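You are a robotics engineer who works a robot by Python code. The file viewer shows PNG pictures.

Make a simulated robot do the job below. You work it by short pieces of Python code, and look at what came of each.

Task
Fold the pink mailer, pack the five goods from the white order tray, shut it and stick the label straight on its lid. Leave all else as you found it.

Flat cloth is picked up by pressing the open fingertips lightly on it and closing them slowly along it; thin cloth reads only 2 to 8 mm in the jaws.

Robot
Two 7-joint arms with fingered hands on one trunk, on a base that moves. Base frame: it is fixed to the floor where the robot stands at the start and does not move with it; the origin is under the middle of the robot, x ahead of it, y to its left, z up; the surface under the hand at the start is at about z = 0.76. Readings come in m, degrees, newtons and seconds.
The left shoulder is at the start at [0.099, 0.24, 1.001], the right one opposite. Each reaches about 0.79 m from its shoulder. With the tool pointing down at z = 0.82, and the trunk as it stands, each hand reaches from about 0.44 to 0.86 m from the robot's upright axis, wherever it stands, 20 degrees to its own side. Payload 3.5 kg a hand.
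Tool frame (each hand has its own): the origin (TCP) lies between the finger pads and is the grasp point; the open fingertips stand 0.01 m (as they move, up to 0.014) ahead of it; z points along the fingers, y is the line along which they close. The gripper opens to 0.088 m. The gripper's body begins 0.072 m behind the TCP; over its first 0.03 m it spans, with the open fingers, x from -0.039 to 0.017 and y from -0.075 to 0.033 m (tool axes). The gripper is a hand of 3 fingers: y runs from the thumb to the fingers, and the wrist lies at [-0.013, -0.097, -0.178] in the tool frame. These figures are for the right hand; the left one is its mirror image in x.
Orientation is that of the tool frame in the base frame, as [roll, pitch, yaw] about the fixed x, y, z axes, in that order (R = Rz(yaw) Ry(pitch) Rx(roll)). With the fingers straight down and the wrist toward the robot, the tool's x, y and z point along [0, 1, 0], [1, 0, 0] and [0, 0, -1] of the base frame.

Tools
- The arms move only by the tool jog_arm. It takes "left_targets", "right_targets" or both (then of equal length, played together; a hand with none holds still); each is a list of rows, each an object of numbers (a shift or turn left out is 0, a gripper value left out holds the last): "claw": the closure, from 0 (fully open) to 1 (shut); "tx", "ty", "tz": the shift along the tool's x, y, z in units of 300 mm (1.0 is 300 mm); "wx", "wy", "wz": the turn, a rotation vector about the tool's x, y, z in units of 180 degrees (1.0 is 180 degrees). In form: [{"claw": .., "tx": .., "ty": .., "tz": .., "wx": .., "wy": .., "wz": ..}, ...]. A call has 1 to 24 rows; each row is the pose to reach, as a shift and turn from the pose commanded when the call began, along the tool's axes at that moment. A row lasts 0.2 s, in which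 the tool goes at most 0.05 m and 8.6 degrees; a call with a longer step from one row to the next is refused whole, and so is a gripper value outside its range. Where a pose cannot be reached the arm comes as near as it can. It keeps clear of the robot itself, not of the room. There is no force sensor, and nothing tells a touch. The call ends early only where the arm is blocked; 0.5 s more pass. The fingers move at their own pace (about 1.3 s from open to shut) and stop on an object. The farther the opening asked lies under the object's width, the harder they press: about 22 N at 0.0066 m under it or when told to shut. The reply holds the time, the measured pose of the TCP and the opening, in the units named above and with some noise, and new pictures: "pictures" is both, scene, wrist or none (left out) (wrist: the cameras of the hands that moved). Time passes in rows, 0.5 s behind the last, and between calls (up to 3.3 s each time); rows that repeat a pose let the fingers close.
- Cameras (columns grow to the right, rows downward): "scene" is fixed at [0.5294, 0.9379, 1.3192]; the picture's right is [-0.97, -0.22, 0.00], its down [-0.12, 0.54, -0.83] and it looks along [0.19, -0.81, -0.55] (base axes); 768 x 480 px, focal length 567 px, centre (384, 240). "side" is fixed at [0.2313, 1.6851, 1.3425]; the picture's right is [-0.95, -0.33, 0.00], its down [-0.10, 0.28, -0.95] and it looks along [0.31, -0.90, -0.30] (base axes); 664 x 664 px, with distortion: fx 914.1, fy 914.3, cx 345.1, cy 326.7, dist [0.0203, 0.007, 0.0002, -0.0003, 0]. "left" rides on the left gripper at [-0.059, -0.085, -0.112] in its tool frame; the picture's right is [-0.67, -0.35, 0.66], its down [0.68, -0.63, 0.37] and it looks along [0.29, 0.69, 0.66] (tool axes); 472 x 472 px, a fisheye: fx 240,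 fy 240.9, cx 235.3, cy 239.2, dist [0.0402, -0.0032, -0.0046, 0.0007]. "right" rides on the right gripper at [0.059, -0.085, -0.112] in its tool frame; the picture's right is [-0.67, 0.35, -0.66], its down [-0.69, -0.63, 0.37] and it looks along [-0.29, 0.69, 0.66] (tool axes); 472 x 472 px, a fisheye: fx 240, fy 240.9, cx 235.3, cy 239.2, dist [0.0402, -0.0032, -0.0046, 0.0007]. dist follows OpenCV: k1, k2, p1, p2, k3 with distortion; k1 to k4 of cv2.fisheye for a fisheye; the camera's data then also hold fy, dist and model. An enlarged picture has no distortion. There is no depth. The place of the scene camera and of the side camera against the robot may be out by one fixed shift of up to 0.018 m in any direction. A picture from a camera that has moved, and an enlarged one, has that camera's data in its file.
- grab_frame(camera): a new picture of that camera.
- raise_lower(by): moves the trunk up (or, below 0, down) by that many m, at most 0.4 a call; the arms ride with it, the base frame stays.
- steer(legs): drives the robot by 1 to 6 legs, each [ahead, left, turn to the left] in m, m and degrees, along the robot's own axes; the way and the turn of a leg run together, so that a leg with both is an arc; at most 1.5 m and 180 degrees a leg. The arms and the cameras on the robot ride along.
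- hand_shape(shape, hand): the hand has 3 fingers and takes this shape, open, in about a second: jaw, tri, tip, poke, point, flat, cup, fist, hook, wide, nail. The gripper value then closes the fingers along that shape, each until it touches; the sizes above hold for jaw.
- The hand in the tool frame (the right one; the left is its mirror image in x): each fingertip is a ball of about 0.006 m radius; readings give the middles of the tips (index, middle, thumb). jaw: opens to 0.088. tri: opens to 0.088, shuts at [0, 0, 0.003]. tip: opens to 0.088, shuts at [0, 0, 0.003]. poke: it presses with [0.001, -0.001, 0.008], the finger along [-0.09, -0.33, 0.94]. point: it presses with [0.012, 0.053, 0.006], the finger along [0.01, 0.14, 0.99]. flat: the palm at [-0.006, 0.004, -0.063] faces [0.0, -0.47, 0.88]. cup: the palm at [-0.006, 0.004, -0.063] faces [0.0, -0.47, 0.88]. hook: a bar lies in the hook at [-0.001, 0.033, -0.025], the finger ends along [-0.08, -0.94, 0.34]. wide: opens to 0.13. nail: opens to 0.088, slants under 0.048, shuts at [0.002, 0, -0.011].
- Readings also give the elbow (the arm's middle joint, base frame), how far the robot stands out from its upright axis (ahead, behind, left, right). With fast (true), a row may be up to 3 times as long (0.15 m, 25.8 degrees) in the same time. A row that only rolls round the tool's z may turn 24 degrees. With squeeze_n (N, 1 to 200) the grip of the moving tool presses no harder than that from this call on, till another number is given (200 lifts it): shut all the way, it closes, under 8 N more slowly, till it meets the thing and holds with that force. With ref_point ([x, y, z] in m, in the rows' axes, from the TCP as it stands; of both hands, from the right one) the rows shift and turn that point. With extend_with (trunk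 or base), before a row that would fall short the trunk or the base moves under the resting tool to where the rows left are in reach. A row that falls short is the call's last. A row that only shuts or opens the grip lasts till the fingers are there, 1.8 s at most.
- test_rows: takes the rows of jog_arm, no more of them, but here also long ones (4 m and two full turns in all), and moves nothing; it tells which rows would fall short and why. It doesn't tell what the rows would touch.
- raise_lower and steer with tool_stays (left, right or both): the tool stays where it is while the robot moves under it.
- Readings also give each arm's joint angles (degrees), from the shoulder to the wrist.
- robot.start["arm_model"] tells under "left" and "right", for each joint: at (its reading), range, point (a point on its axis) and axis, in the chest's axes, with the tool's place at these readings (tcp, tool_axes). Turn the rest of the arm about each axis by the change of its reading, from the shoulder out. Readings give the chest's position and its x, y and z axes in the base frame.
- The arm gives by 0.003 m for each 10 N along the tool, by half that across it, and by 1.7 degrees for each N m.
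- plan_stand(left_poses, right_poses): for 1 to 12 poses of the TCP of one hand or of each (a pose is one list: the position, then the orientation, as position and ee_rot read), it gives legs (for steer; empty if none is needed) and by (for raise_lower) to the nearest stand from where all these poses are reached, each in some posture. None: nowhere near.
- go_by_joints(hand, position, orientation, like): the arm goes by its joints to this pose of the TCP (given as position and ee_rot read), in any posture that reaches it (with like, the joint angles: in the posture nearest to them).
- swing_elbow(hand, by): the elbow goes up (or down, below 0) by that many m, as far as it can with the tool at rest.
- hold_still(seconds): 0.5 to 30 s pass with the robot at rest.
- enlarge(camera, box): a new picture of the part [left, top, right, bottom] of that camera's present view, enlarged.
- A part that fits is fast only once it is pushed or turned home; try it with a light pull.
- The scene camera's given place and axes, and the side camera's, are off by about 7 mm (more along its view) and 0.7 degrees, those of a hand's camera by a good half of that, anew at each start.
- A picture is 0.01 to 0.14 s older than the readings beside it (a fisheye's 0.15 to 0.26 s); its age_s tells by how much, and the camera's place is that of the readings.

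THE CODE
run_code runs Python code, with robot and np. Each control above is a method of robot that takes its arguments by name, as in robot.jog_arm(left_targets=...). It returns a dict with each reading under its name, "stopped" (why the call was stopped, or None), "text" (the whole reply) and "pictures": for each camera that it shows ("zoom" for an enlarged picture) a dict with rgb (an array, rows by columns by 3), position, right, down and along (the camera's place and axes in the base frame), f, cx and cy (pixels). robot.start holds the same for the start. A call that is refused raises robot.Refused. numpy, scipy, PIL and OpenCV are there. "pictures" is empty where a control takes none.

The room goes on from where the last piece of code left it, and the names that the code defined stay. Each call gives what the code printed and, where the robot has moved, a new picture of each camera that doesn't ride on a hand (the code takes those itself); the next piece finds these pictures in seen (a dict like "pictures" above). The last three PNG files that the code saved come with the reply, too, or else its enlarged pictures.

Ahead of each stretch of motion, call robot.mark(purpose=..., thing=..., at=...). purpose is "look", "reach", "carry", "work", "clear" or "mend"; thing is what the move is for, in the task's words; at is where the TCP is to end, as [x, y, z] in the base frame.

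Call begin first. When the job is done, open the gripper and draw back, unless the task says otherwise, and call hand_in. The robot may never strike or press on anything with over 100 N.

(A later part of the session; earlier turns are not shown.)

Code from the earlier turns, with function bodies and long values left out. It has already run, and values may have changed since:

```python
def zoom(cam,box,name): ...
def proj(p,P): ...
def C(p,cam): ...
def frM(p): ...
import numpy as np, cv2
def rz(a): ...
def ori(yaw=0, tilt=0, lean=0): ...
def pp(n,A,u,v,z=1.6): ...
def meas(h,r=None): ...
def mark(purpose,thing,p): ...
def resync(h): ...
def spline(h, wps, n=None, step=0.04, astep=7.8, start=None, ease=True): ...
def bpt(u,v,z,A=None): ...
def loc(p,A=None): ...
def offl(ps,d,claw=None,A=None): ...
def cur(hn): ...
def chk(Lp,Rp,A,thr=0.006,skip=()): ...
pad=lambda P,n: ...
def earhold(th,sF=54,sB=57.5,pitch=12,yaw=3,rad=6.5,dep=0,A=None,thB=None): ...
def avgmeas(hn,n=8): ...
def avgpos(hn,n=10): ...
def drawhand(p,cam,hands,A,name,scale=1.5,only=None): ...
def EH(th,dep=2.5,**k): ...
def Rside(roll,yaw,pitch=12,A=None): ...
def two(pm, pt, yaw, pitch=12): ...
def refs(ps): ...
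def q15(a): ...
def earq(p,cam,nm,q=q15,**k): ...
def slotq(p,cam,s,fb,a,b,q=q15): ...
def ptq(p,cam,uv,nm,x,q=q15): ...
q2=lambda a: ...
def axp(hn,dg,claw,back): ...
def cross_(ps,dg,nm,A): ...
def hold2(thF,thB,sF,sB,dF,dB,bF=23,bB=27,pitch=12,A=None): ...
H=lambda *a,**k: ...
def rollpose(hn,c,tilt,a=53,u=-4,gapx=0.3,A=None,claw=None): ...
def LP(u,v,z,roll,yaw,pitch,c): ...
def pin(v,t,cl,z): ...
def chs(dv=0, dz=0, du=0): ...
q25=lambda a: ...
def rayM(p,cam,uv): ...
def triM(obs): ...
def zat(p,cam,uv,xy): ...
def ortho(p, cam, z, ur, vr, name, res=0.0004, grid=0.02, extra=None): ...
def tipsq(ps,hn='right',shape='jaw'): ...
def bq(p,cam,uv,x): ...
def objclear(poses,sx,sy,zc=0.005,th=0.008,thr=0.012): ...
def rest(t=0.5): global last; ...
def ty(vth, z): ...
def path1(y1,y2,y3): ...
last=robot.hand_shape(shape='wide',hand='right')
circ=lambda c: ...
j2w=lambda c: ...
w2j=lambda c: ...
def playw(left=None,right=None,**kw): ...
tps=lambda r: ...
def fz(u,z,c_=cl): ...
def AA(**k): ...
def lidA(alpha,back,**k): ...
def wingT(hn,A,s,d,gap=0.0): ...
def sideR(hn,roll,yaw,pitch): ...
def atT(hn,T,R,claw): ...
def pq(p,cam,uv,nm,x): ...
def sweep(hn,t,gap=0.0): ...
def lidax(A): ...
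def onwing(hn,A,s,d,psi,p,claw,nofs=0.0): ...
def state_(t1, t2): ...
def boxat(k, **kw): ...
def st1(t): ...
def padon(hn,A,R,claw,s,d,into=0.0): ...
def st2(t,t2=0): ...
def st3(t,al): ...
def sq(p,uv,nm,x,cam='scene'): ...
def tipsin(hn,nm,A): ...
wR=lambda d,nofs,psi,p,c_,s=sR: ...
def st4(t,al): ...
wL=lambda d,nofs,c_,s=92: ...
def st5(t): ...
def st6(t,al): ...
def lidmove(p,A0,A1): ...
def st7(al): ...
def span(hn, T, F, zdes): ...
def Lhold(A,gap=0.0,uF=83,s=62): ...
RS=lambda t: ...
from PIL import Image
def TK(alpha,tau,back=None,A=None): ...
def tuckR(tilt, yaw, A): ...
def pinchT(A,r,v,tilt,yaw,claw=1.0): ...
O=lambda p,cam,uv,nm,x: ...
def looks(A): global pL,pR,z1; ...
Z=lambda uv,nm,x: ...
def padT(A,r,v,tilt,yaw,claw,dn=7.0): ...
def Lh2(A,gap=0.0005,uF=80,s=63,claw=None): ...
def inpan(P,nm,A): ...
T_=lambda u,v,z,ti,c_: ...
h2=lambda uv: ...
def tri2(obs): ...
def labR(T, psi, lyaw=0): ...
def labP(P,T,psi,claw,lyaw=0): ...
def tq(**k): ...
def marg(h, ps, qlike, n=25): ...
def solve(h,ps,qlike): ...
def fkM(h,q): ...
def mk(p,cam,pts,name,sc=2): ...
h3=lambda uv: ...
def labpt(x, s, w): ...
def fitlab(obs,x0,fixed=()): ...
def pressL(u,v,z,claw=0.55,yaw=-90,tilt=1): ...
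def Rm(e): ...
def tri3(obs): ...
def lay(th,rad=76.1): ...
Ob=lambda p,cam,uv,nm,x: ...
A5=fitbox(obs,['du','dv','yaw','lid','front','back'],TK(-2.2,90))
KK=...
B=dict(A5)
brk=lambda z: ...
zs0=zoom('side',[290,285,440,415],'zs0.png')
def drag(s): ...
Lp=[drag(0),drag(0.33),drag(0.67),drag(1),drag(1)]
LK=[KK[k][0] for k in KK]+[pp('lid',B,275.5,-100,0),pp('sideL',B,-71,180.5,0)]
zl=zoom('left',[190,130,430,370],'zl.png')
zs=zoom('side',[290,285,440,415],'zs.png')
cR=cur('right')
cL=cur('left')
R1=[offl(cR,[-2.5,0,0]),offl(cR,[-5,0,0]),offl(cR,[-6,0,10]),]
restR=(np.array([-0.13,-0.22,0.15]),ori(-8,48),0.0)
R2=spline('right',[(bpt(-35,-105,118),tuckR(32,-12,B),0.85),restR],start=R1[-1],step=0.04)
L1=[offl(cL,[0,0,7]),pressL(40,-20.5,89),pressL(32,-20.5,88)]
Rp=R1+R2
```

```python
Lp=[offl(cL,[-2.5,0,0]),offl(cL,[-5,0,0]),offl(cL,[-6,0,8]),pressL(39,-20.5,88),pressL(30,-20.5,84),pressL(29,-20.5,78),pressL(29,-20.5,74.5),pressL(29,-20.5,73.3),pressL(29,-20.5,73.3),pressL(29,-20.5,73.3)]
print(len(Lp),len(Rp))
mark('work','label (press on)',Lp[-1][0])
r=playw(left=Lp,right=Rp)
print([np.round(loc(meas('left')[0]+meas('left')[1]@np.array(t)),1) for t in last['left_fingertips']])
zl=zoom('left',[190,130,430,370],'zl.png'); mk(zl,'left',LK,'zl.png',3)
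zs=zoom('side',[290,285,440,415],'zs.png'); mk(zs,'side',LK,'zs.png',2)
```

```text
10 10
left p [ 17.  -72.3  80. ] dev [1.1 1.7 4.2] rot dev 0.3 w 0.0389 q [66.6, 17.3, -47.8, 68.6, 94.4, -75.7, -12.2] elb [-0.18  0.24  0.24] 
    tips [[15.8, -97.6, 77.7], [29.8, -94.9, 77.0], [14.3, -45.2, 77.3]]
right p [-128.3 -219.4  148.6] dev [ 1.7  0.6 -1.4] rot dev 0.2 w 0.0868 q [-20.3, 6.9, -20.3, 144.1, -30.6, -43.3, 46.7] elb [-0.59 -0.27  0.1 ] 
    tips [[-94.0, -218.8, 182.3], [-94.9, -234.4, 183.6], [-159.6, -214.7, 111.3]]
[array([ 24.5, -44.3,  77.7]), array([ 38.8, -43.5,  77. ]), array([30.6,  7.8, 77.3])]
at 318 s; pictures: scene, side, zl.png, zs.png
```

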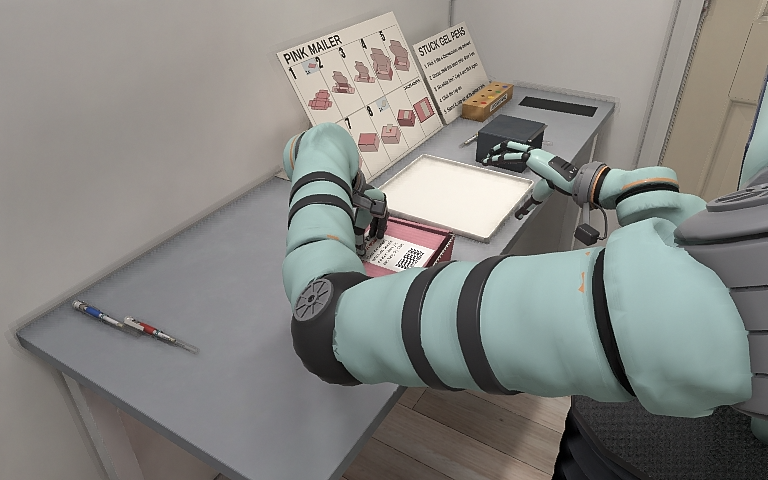

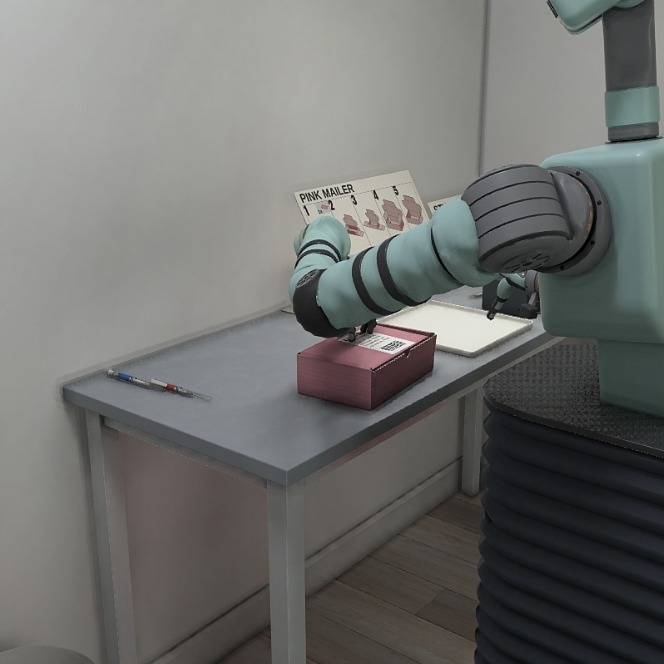

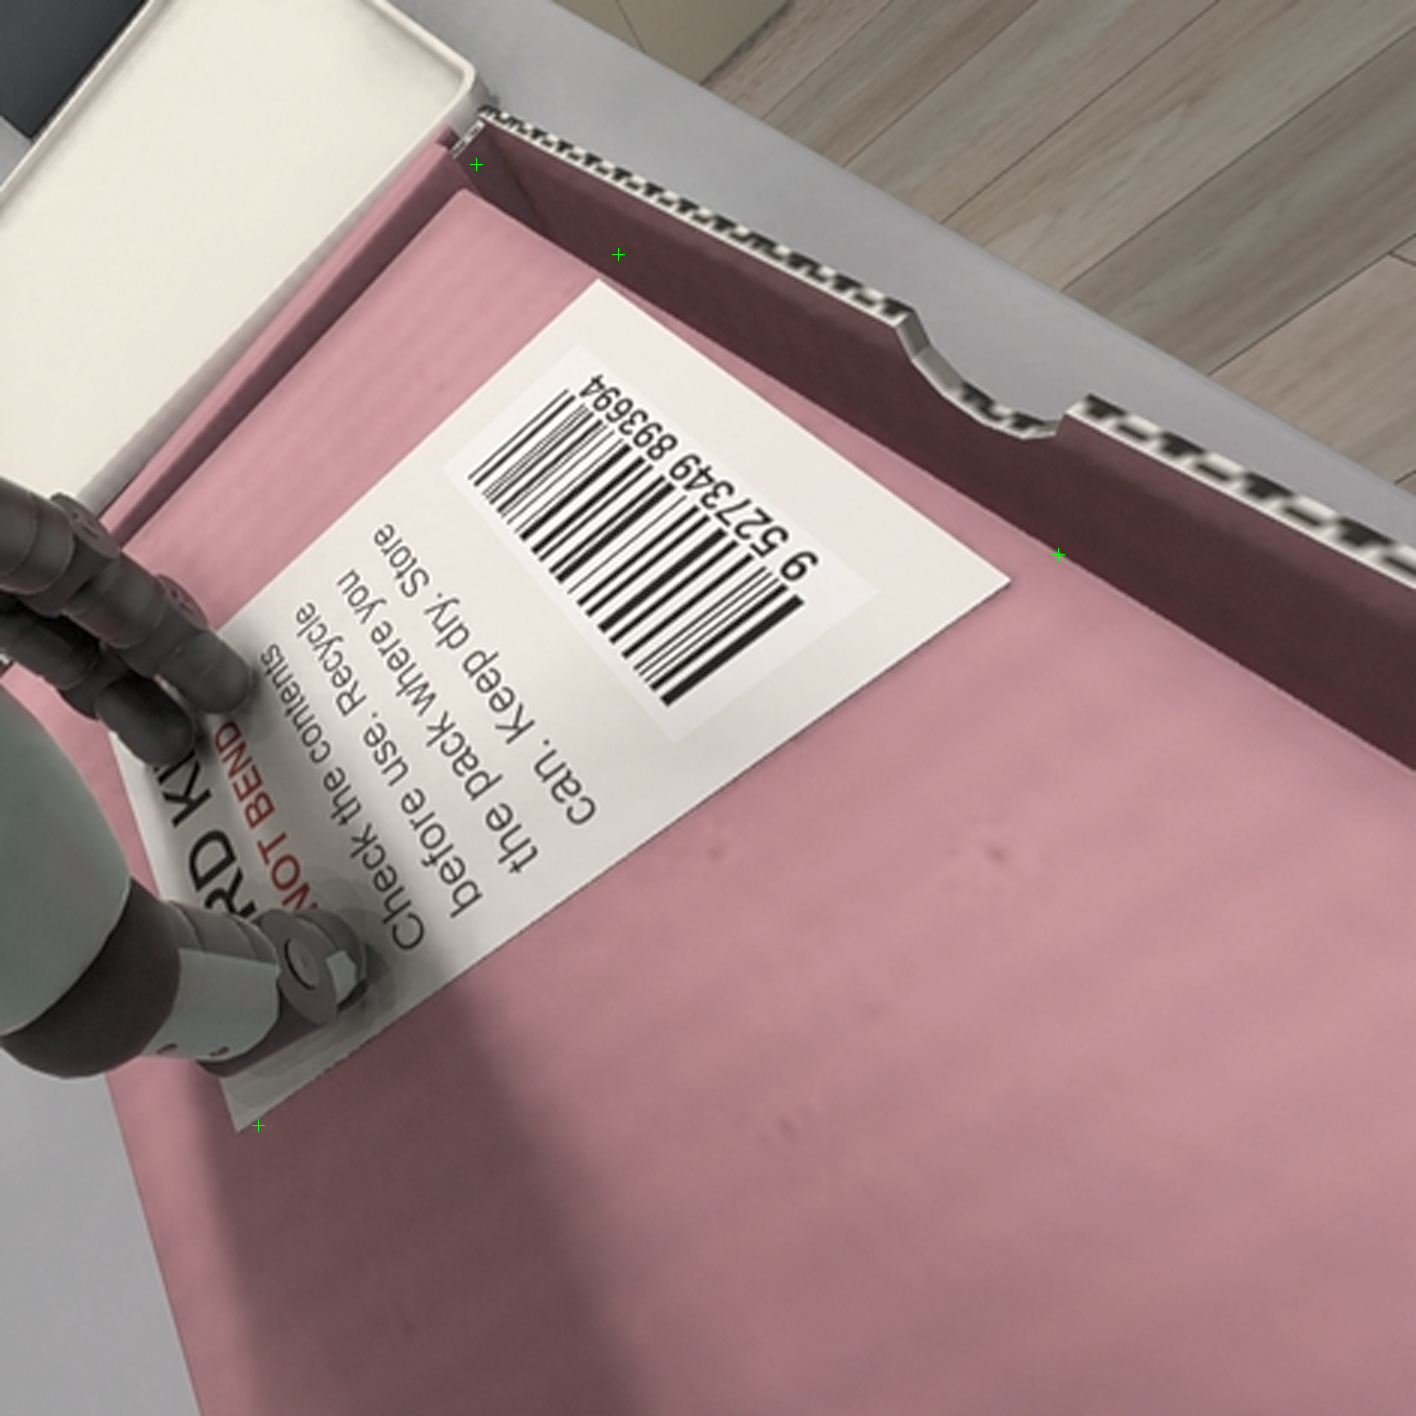

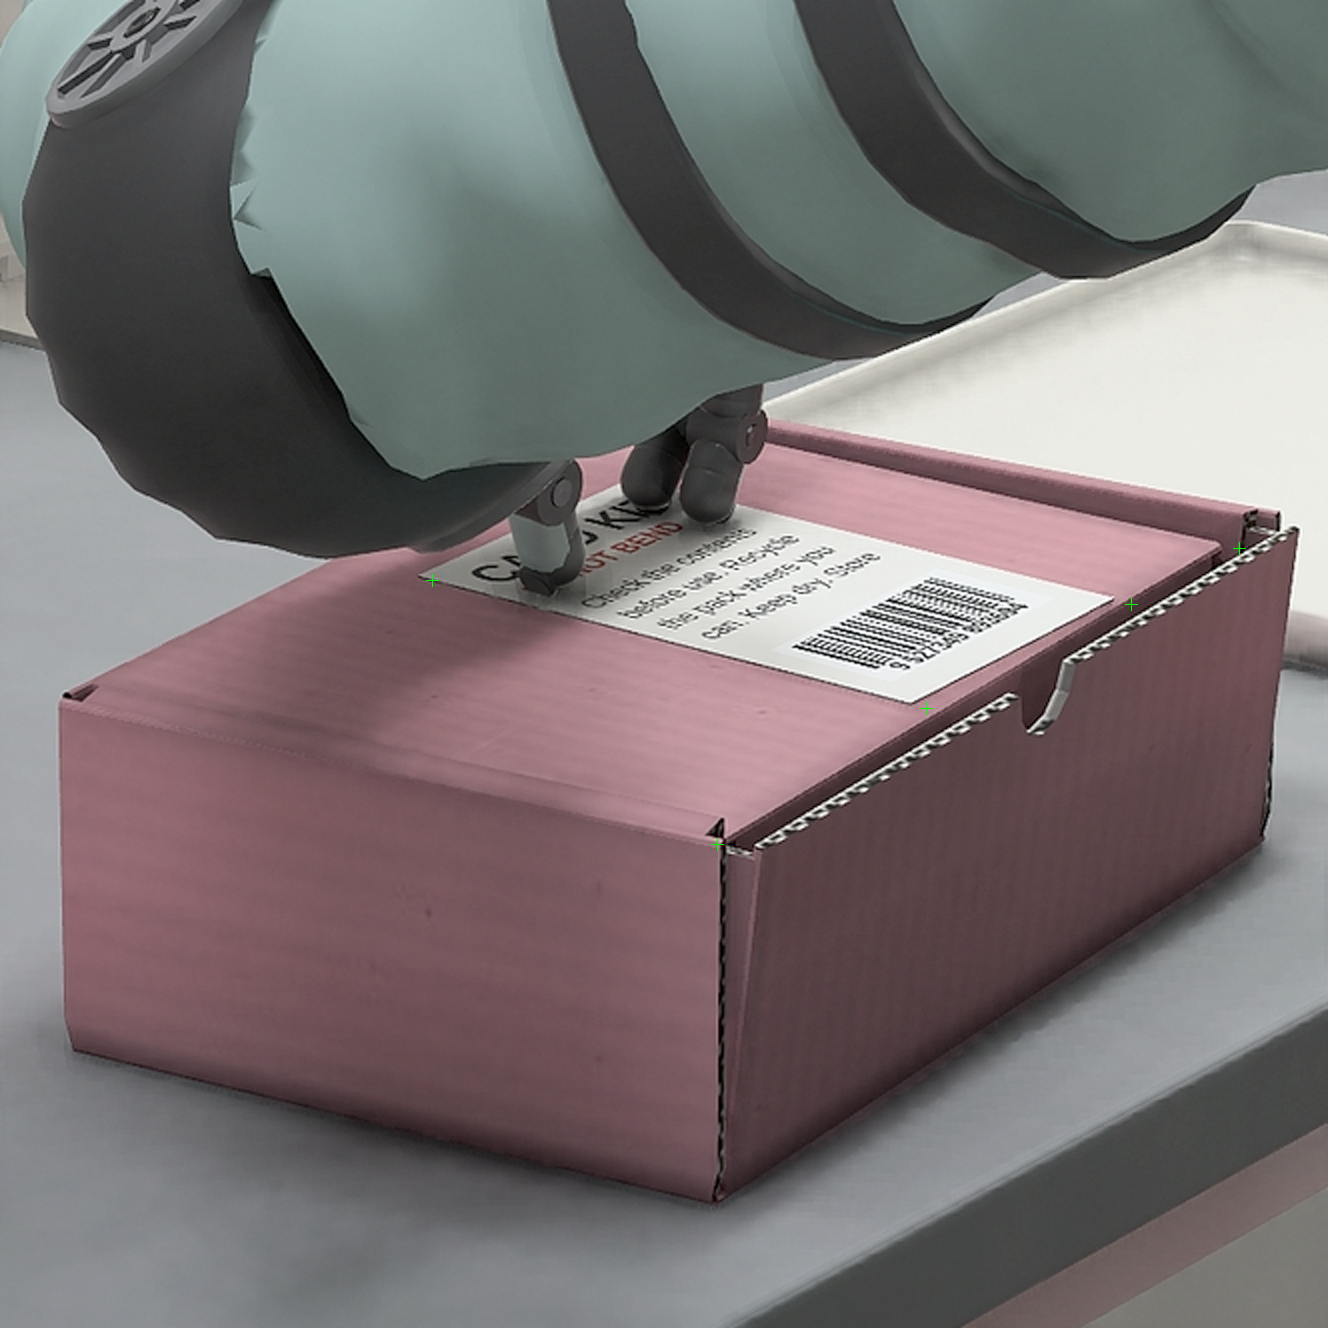

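```python
resync('left')
Lp=[pressL(28,-20.5,84),pressL(12,-20,86),pressL(0,-19.5,80),pressL(-1,-19.5,74),pressL(-2,-19.5,72.2),pressL(-5.5,-19.5,72),pressL(-9,-19.5,71.9),pressL(-9,-19.5,71.9)]
mark('work','label (press on)',Lp[-1][0])
r=playw(left=Lp)
print([np.round(loc(meas('left')[0]+meas('left')[1]@np.array(t)),1) for t in last['left_fingertips']])
zl=zoom('left',[170,130,410,370],'zl.png'); mk(zl,'left',LK,'zl.png',3)
zs=zoom('side',[290,285,440,415],'zs.png'); mk(zs,'side',LK,'zs.png',2)
```

```text
left p [-18.3 -78.2  79.3] dev [3.5 0.1 4.9] rot dev 0.5 w 0.0405 q [63.4, 19.6, -50.3, 79.7, 90.1, -75.3, -3.8] elb [-0.19  0.26  0.23] 
    tips [[-19.4, -105.2, 75.5], [-5.7, -102.5, 76.3], [-19.2, -51.3, 76.9]]
right p [-127.8 -217.7  148.4] dev [ 2.2  2.3 -1.6] rot dev 0.3 w 0.0872 q [-20.4, 6.8, -20.3, 144.0, -30.7, -43.2, 46.8] elb [-0.59 -0.27  0.1 ] 
    tips [[-92.2, -217.5, 183.9], [-94.3, -232.8, 182.9], [-159.7, -213.1, 110.7]]
[array([-11.4, -46.8,  75.5]), array([  2.6, -46. ,  76.3]), array([-3.5,  6.5, 76.9])]
at 320 s; pictures: scene, side, zl.png, zs.png
```

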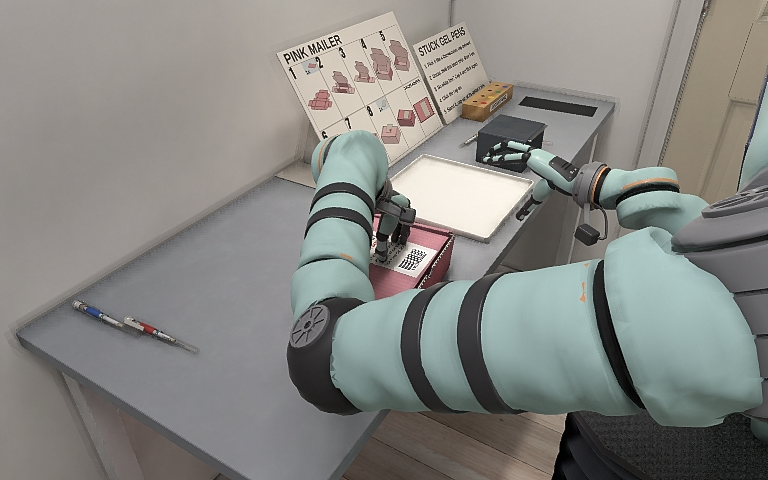

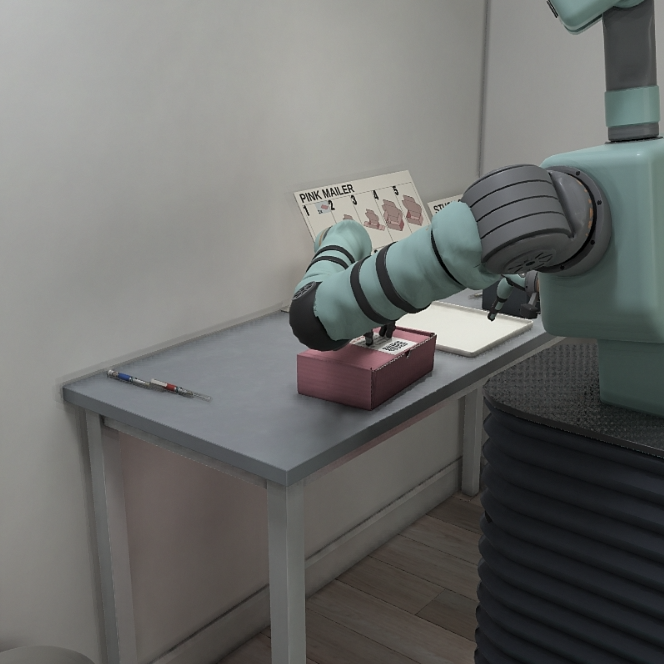

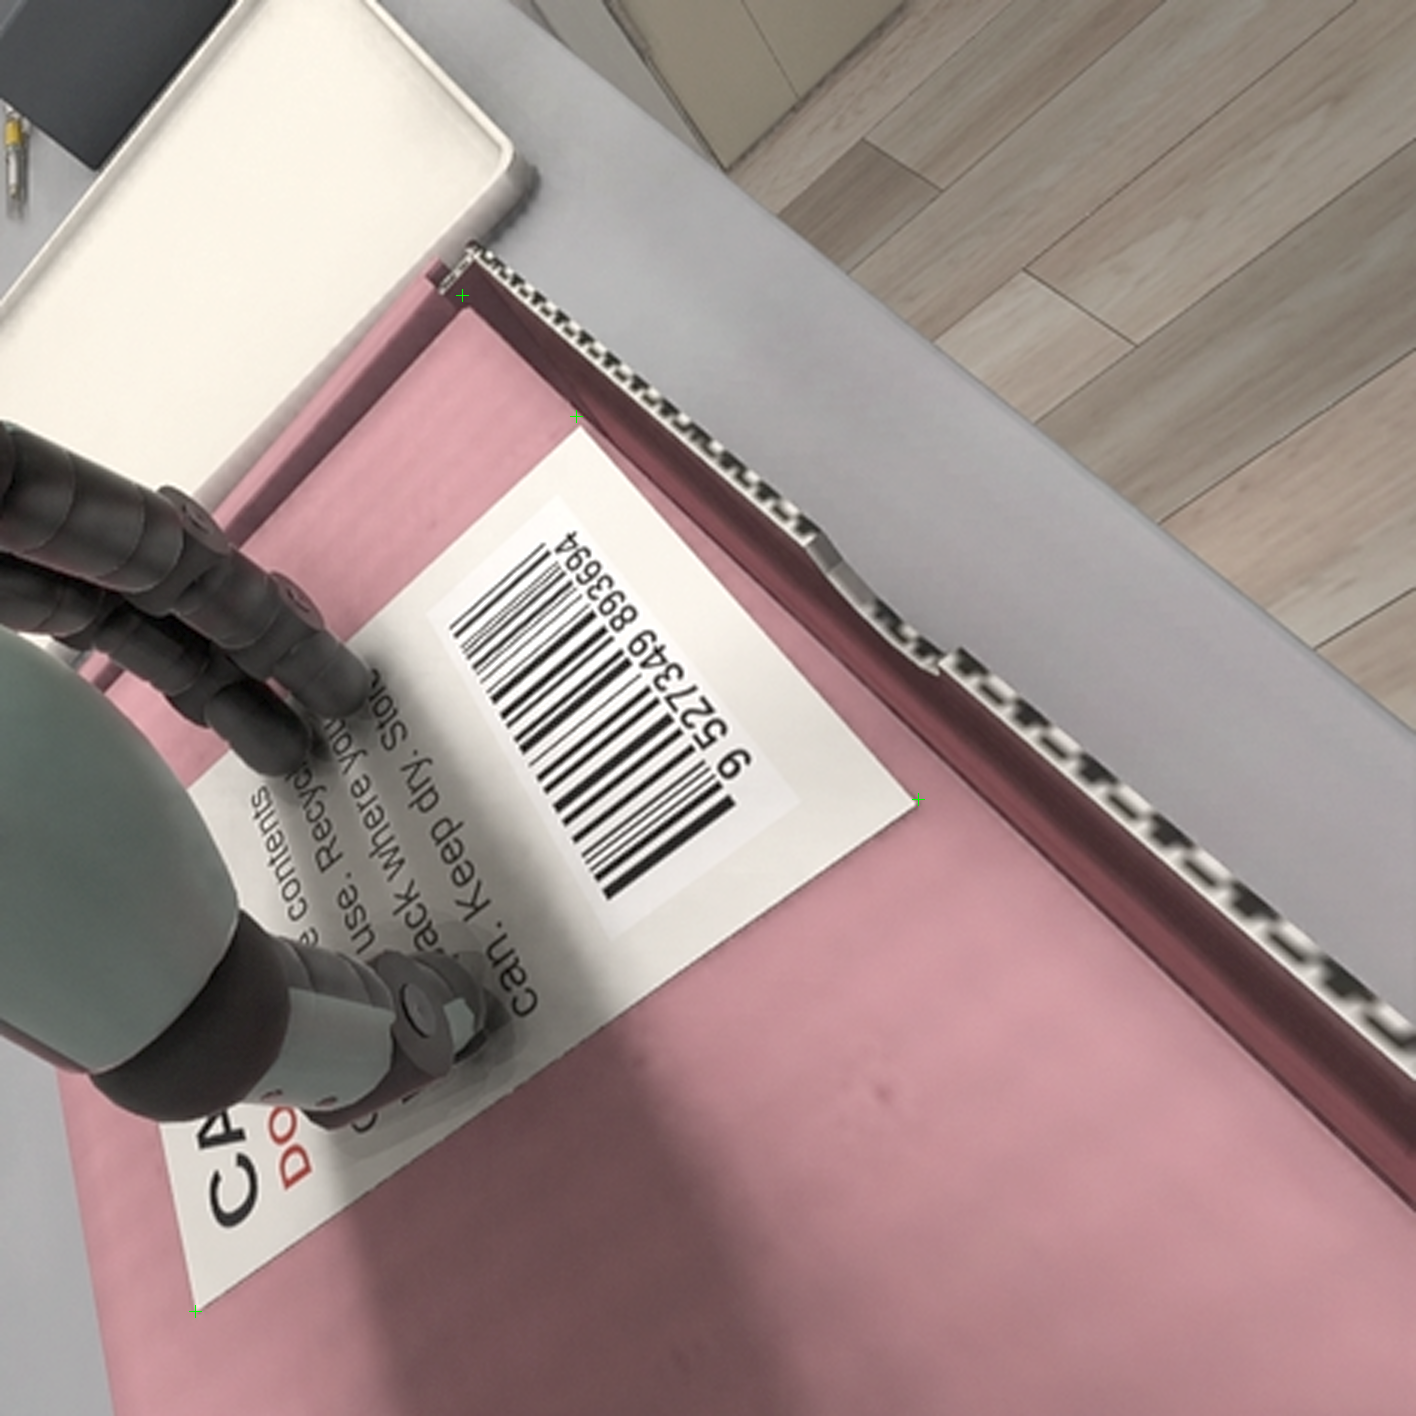

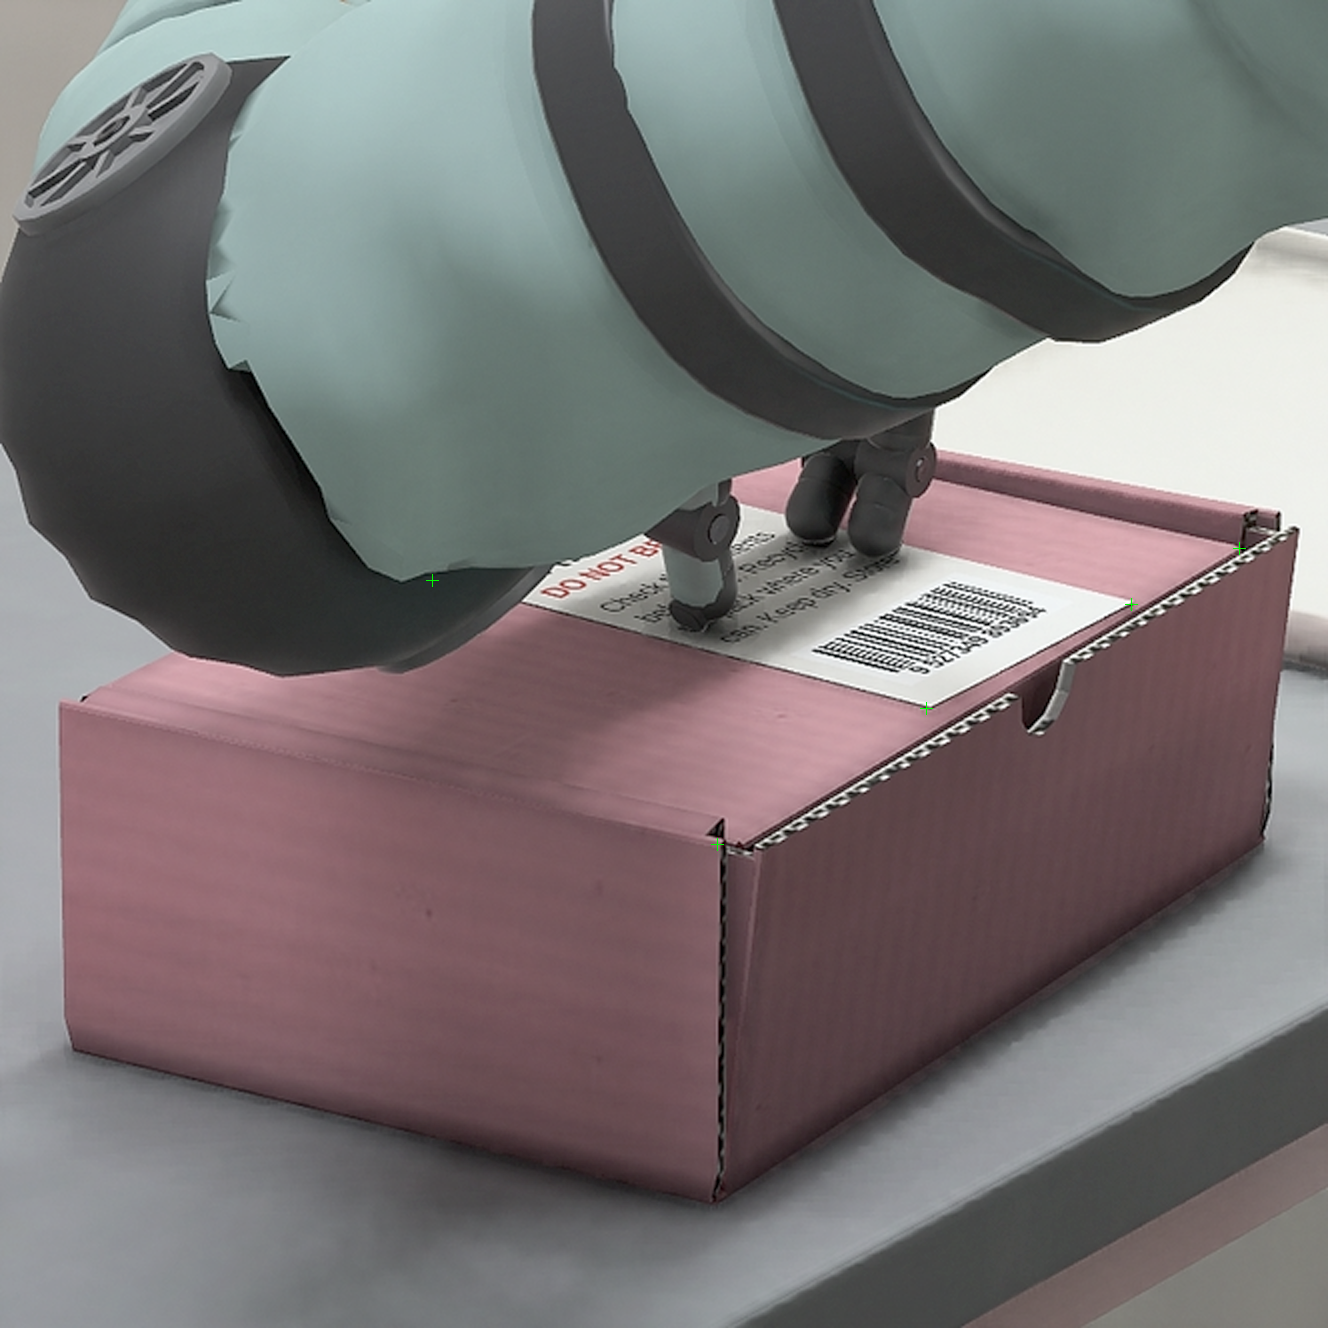

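```python
Lp=[pressL(-9,-19.5,82),pressL(-27,-18.5,84),pressL(-44,-17.5,78),pressL(-46,-17.5,72.5),pressL(-46,-17.5,70.2),pressL(-46,-17.5,70.2),pressL(-46,-17.5,70.2)]
print(tq(left=Lp)); chk(Lp,None,B,thr=0.006,skip=('lid',))
mark('work','label (press on)',Lp[-1][0])
r=playw(left=Lp)
print([np.round(loc(meas('left')[0]+meas('left')[1]@np.array(t)),1) for t in last['left_fingertips']])
zl=zoom('left',[130,150,410,430],'zl.png'); mk(zl,'left',LK,'zl.png',2.5)
zp=zoom('scene',[60,280,210,370],'zp.png'); mk(zp,'scene',[],'zp.png',2)
print(robot.start.keys(), robot.start['pictures'].keys())
s0=robot.start['pictures']['scene']['rgb']; Image.fromarray(s0[270:385,55:240]).resize((1480,920),Image.LANCZOS).save('p0.png')
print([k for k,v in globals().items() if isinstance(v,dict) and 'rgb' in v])
import glob; print(sorted(glob.glob('*.png')))
```

```text
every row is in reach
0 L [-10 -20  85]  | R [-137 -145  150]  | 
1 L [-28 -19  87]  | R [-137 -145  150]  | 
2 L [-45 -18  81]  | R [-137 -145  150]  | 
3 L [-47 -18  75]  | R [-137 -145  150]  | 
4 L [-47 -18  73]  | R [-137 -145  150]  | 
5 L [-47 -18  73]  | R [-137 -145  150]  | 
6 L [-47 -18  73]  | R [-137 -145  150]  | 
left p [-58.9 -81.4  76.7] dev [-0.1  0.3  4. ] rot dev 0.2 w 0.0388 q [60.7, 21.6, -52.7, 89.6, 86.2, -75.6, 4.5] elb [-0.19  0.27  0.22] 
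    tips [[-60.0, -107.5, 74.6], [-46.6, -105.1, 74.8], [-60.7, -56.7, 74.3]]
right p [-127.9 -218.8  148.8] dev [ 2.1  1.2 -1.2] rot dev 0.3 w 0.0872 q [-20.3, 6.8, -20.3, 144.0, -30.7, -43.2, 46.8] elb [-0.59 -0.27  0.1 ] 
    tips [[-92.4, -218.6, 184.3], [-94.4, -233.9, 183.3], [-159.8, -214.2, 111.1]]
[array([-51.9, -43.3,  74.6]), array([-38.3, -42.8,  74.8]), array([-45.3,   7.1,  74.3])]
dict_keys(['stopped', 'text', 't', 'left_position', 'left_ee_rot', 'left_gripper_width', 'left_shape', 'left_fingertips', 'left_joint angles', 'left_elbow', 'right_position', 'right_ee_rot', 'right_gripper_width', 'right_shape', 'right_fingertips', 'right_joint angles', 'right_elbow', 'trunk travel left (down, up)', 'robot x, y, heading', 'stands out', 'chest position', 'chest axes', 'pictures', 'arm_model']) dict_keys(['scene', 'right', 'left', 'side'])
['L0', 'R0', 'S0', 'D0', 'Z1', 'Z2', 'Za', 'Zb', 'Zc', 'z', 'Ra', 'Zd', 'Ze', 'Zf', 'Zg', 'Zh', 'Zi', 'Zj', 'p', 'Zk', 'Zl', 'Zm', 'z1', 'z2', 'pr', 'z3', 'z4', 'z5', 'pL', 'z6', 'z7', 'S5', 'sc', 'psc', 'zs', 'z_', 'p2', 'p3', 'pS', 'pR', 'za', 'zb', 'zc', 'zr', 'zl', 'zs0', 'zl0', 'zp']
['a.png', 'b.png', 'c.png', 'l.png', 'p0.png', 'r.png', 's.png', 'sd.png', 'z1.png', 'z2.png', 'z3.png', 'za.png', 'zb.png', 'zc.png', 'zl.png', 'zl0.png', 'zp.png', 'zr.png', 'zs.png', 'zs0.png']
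at 322 s; pictures: scene, side, zl.png, zp.png, p0.png
```

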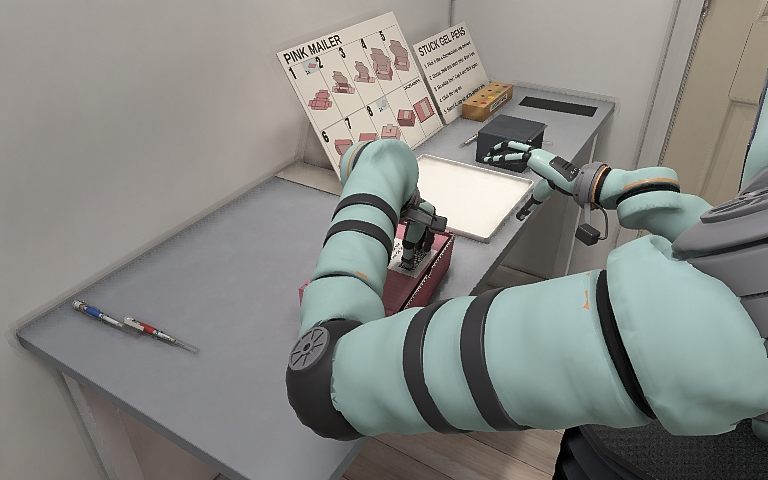

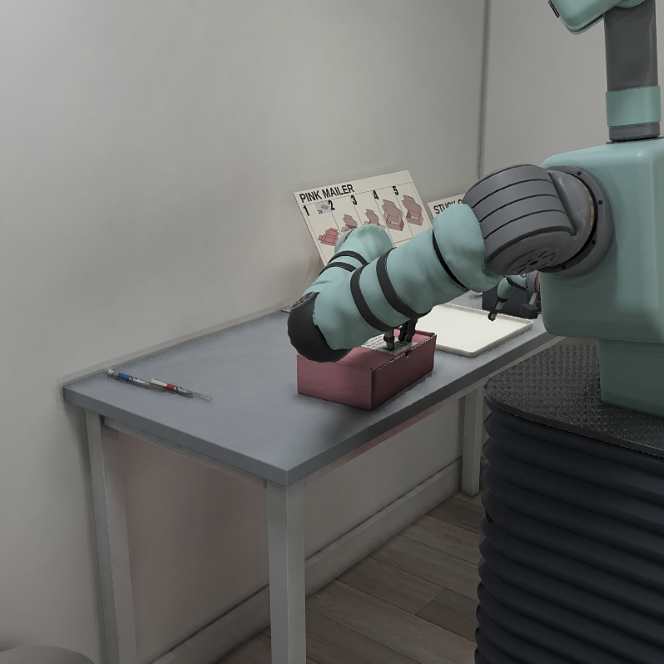

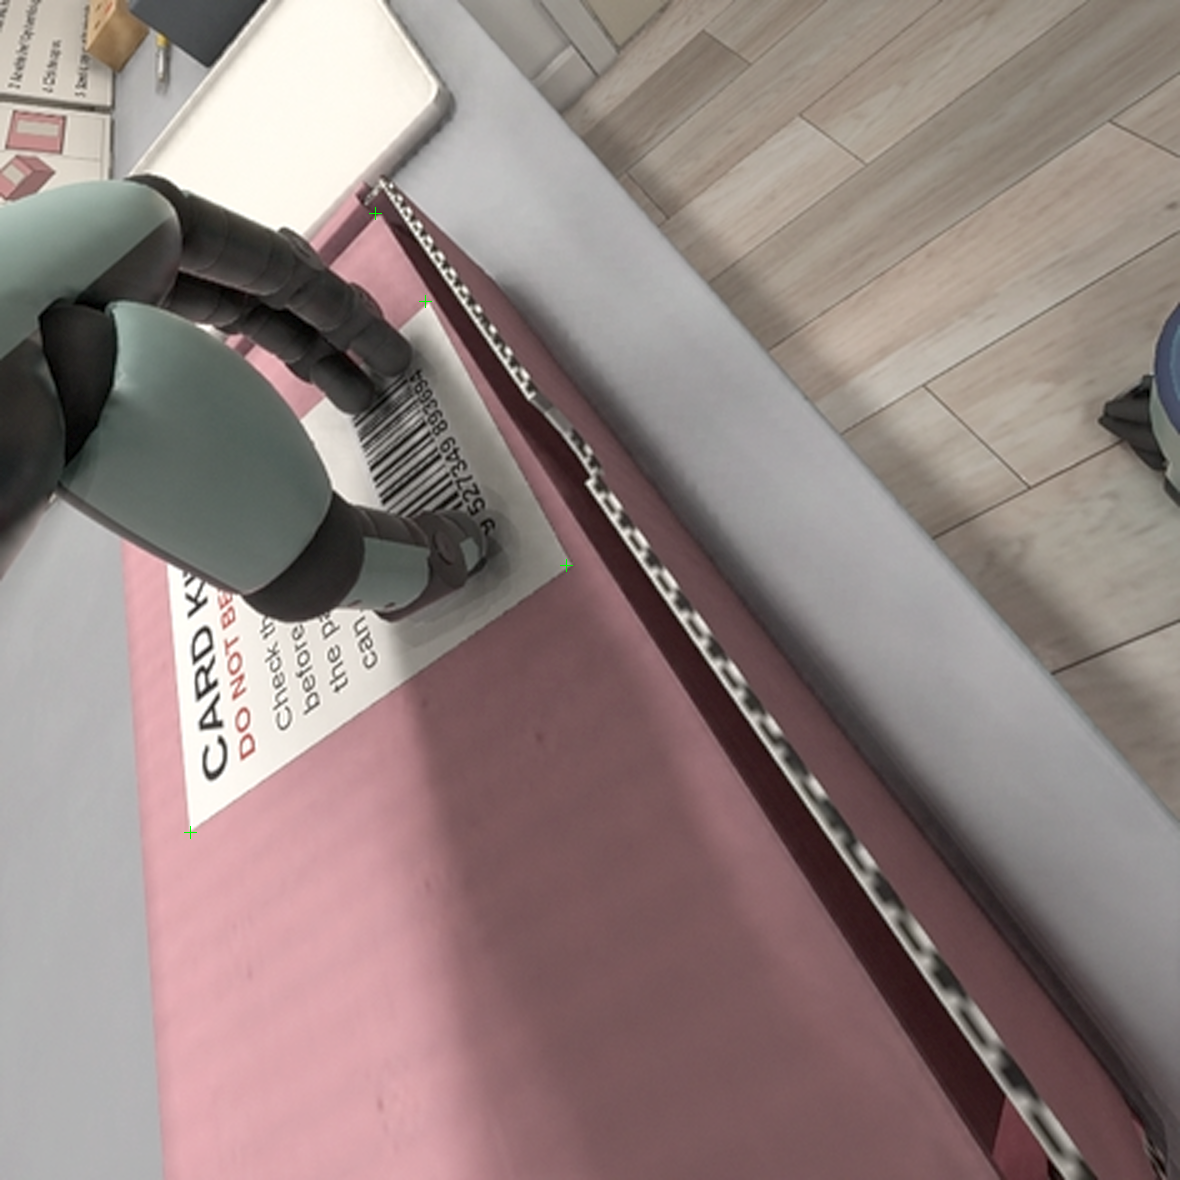

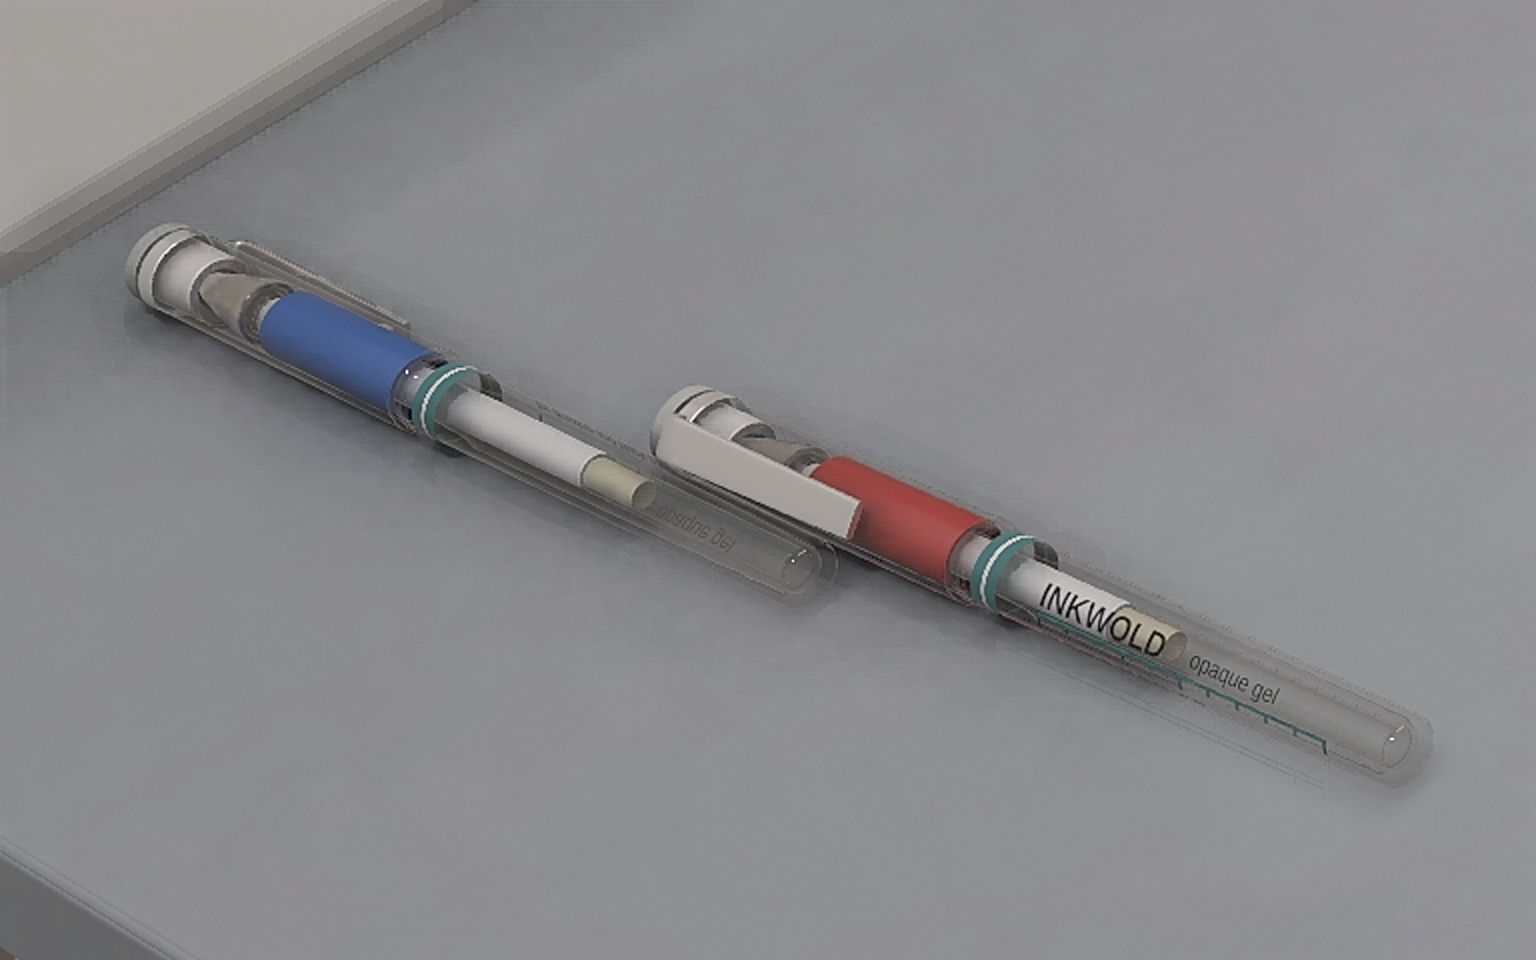

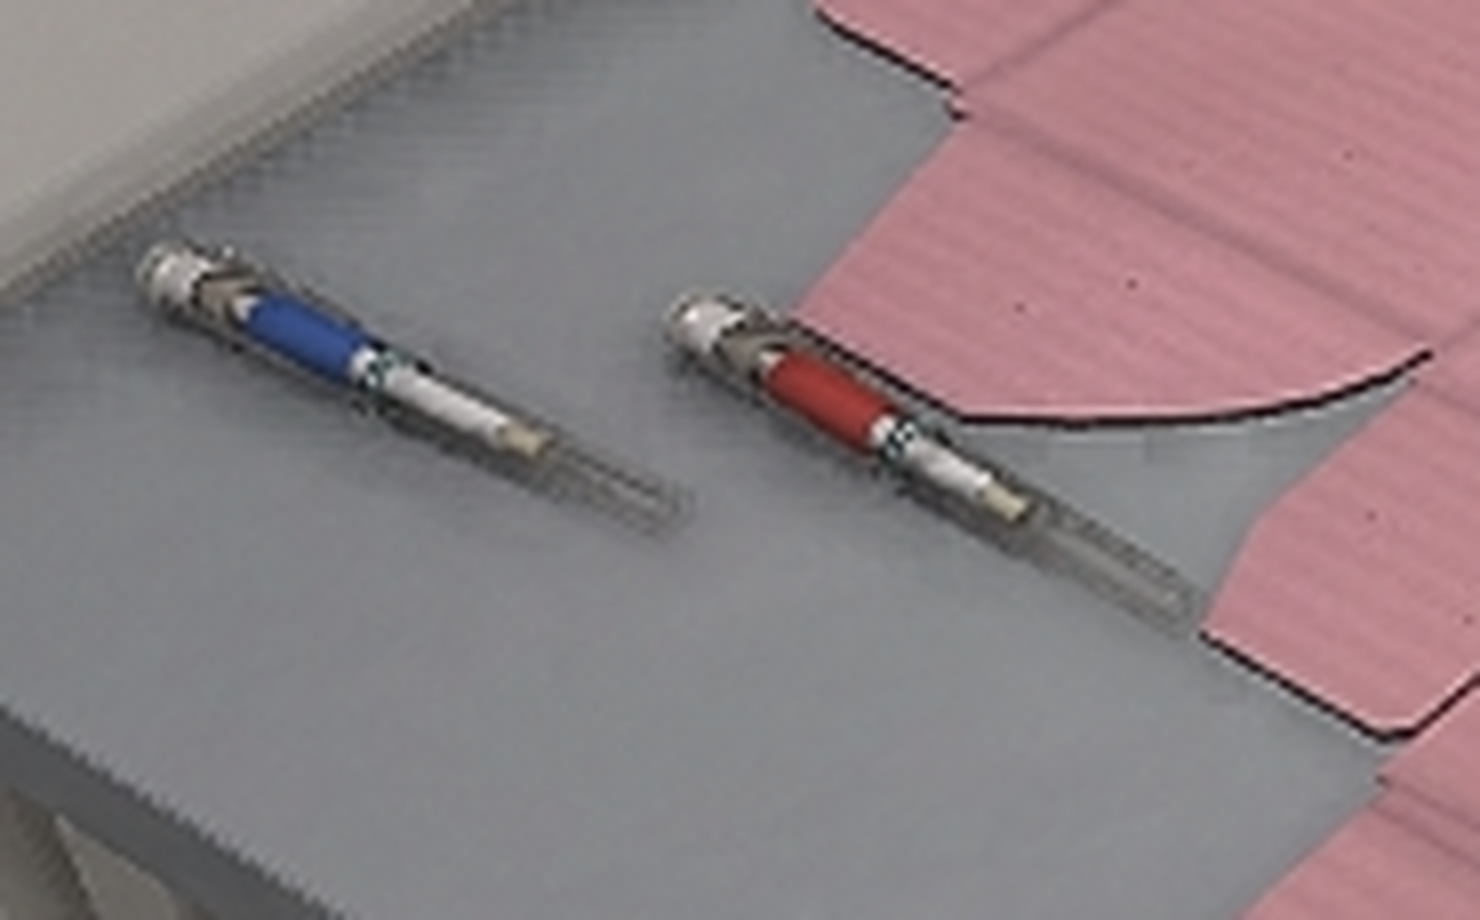

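```python
pc=np.array([0.22,0.205,0.007]); tiles=[]
for k,v in list(globals().items())+[('st_'+c,robot.start['pictures'][c]) for c in ('scene','side','left','right')]:
    if isinstance(v,dict) and 'rgb' in v:
        pos=np.array(v['position']); cam='scene' if np.linalg.norm(pos-[0.5294,0.9379,1.3192])<0.01 else 'side' if np.linalg.norm(pos-[0.2313,1.6851,1.3425])<0.01 else 'left'
        try:
            if (frM(pc)-pos)@np.array(v['along'])<=0: continue
            uv=np.array(proj(C(v,cam),frM(pc))[0]); H_,W_=v['rgb'].shape[:2]
            if 0<uv[0]<W_ and 0<uv[1]<H_: print(k,cam,np.round(uv),round(v['f']),'px/mm',round(v['f']/np.linalg.norm(frM(pc)-pos)/1000,2))
        except Exception as e: print(k,e)
zq=zoom('side',[100,345,220,425],'zq.png'); mk(zq,'side',[],'zq.png',2)
s1=robot.start['pictures']['side']['rgb']; Image.fromarray(s1[345:425,100:240]).resize((1400,800),Image.LANCZOS).save('p1.png')
```

```text
L0 left [201. 156.] 240 px/mm 0.32
R0 left [156.  57.] 240 px/mm 0.31
S0 scene [139. 332.] 567 px/mm 0.65
D0 side [162. 388.] 914 px/mm 0.58
Z1 scene [ 61. 235.] 1007 px/mm 1.15
Z2 side [  5. 317.] 1960 px/mm 1.25
Zc scene [ 23. 452.] 2014 px/mm 2.3
Ra left [366. 252.] 212 px/mm 0.28
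Zj side [251. 266.] 2253 px/mm 1.43
p left [80. 25.] 240 px/mm 0.94
S5 scene [139. 332.] 567 px/mm 0.65
sc scene [139. 332.] 567 px/mm 0.65
p2 side [162. 388.] 914 px/mm 0.58
pS scene [139. 332.] 567 px/mm 0.65
zp scene [402. 277.] 2901 px/mm 3.31
st_scene scene [139. 332.] 567 px/mm 0.65
st_side side [162. 388.] 914 px/mm 0.58
st_left left [201. 156.] 240 px/mm 0.32
st_right left [156.  57.] 240 px/mm 0.31
at 322 s; pictures: zq.png, p1.png
```

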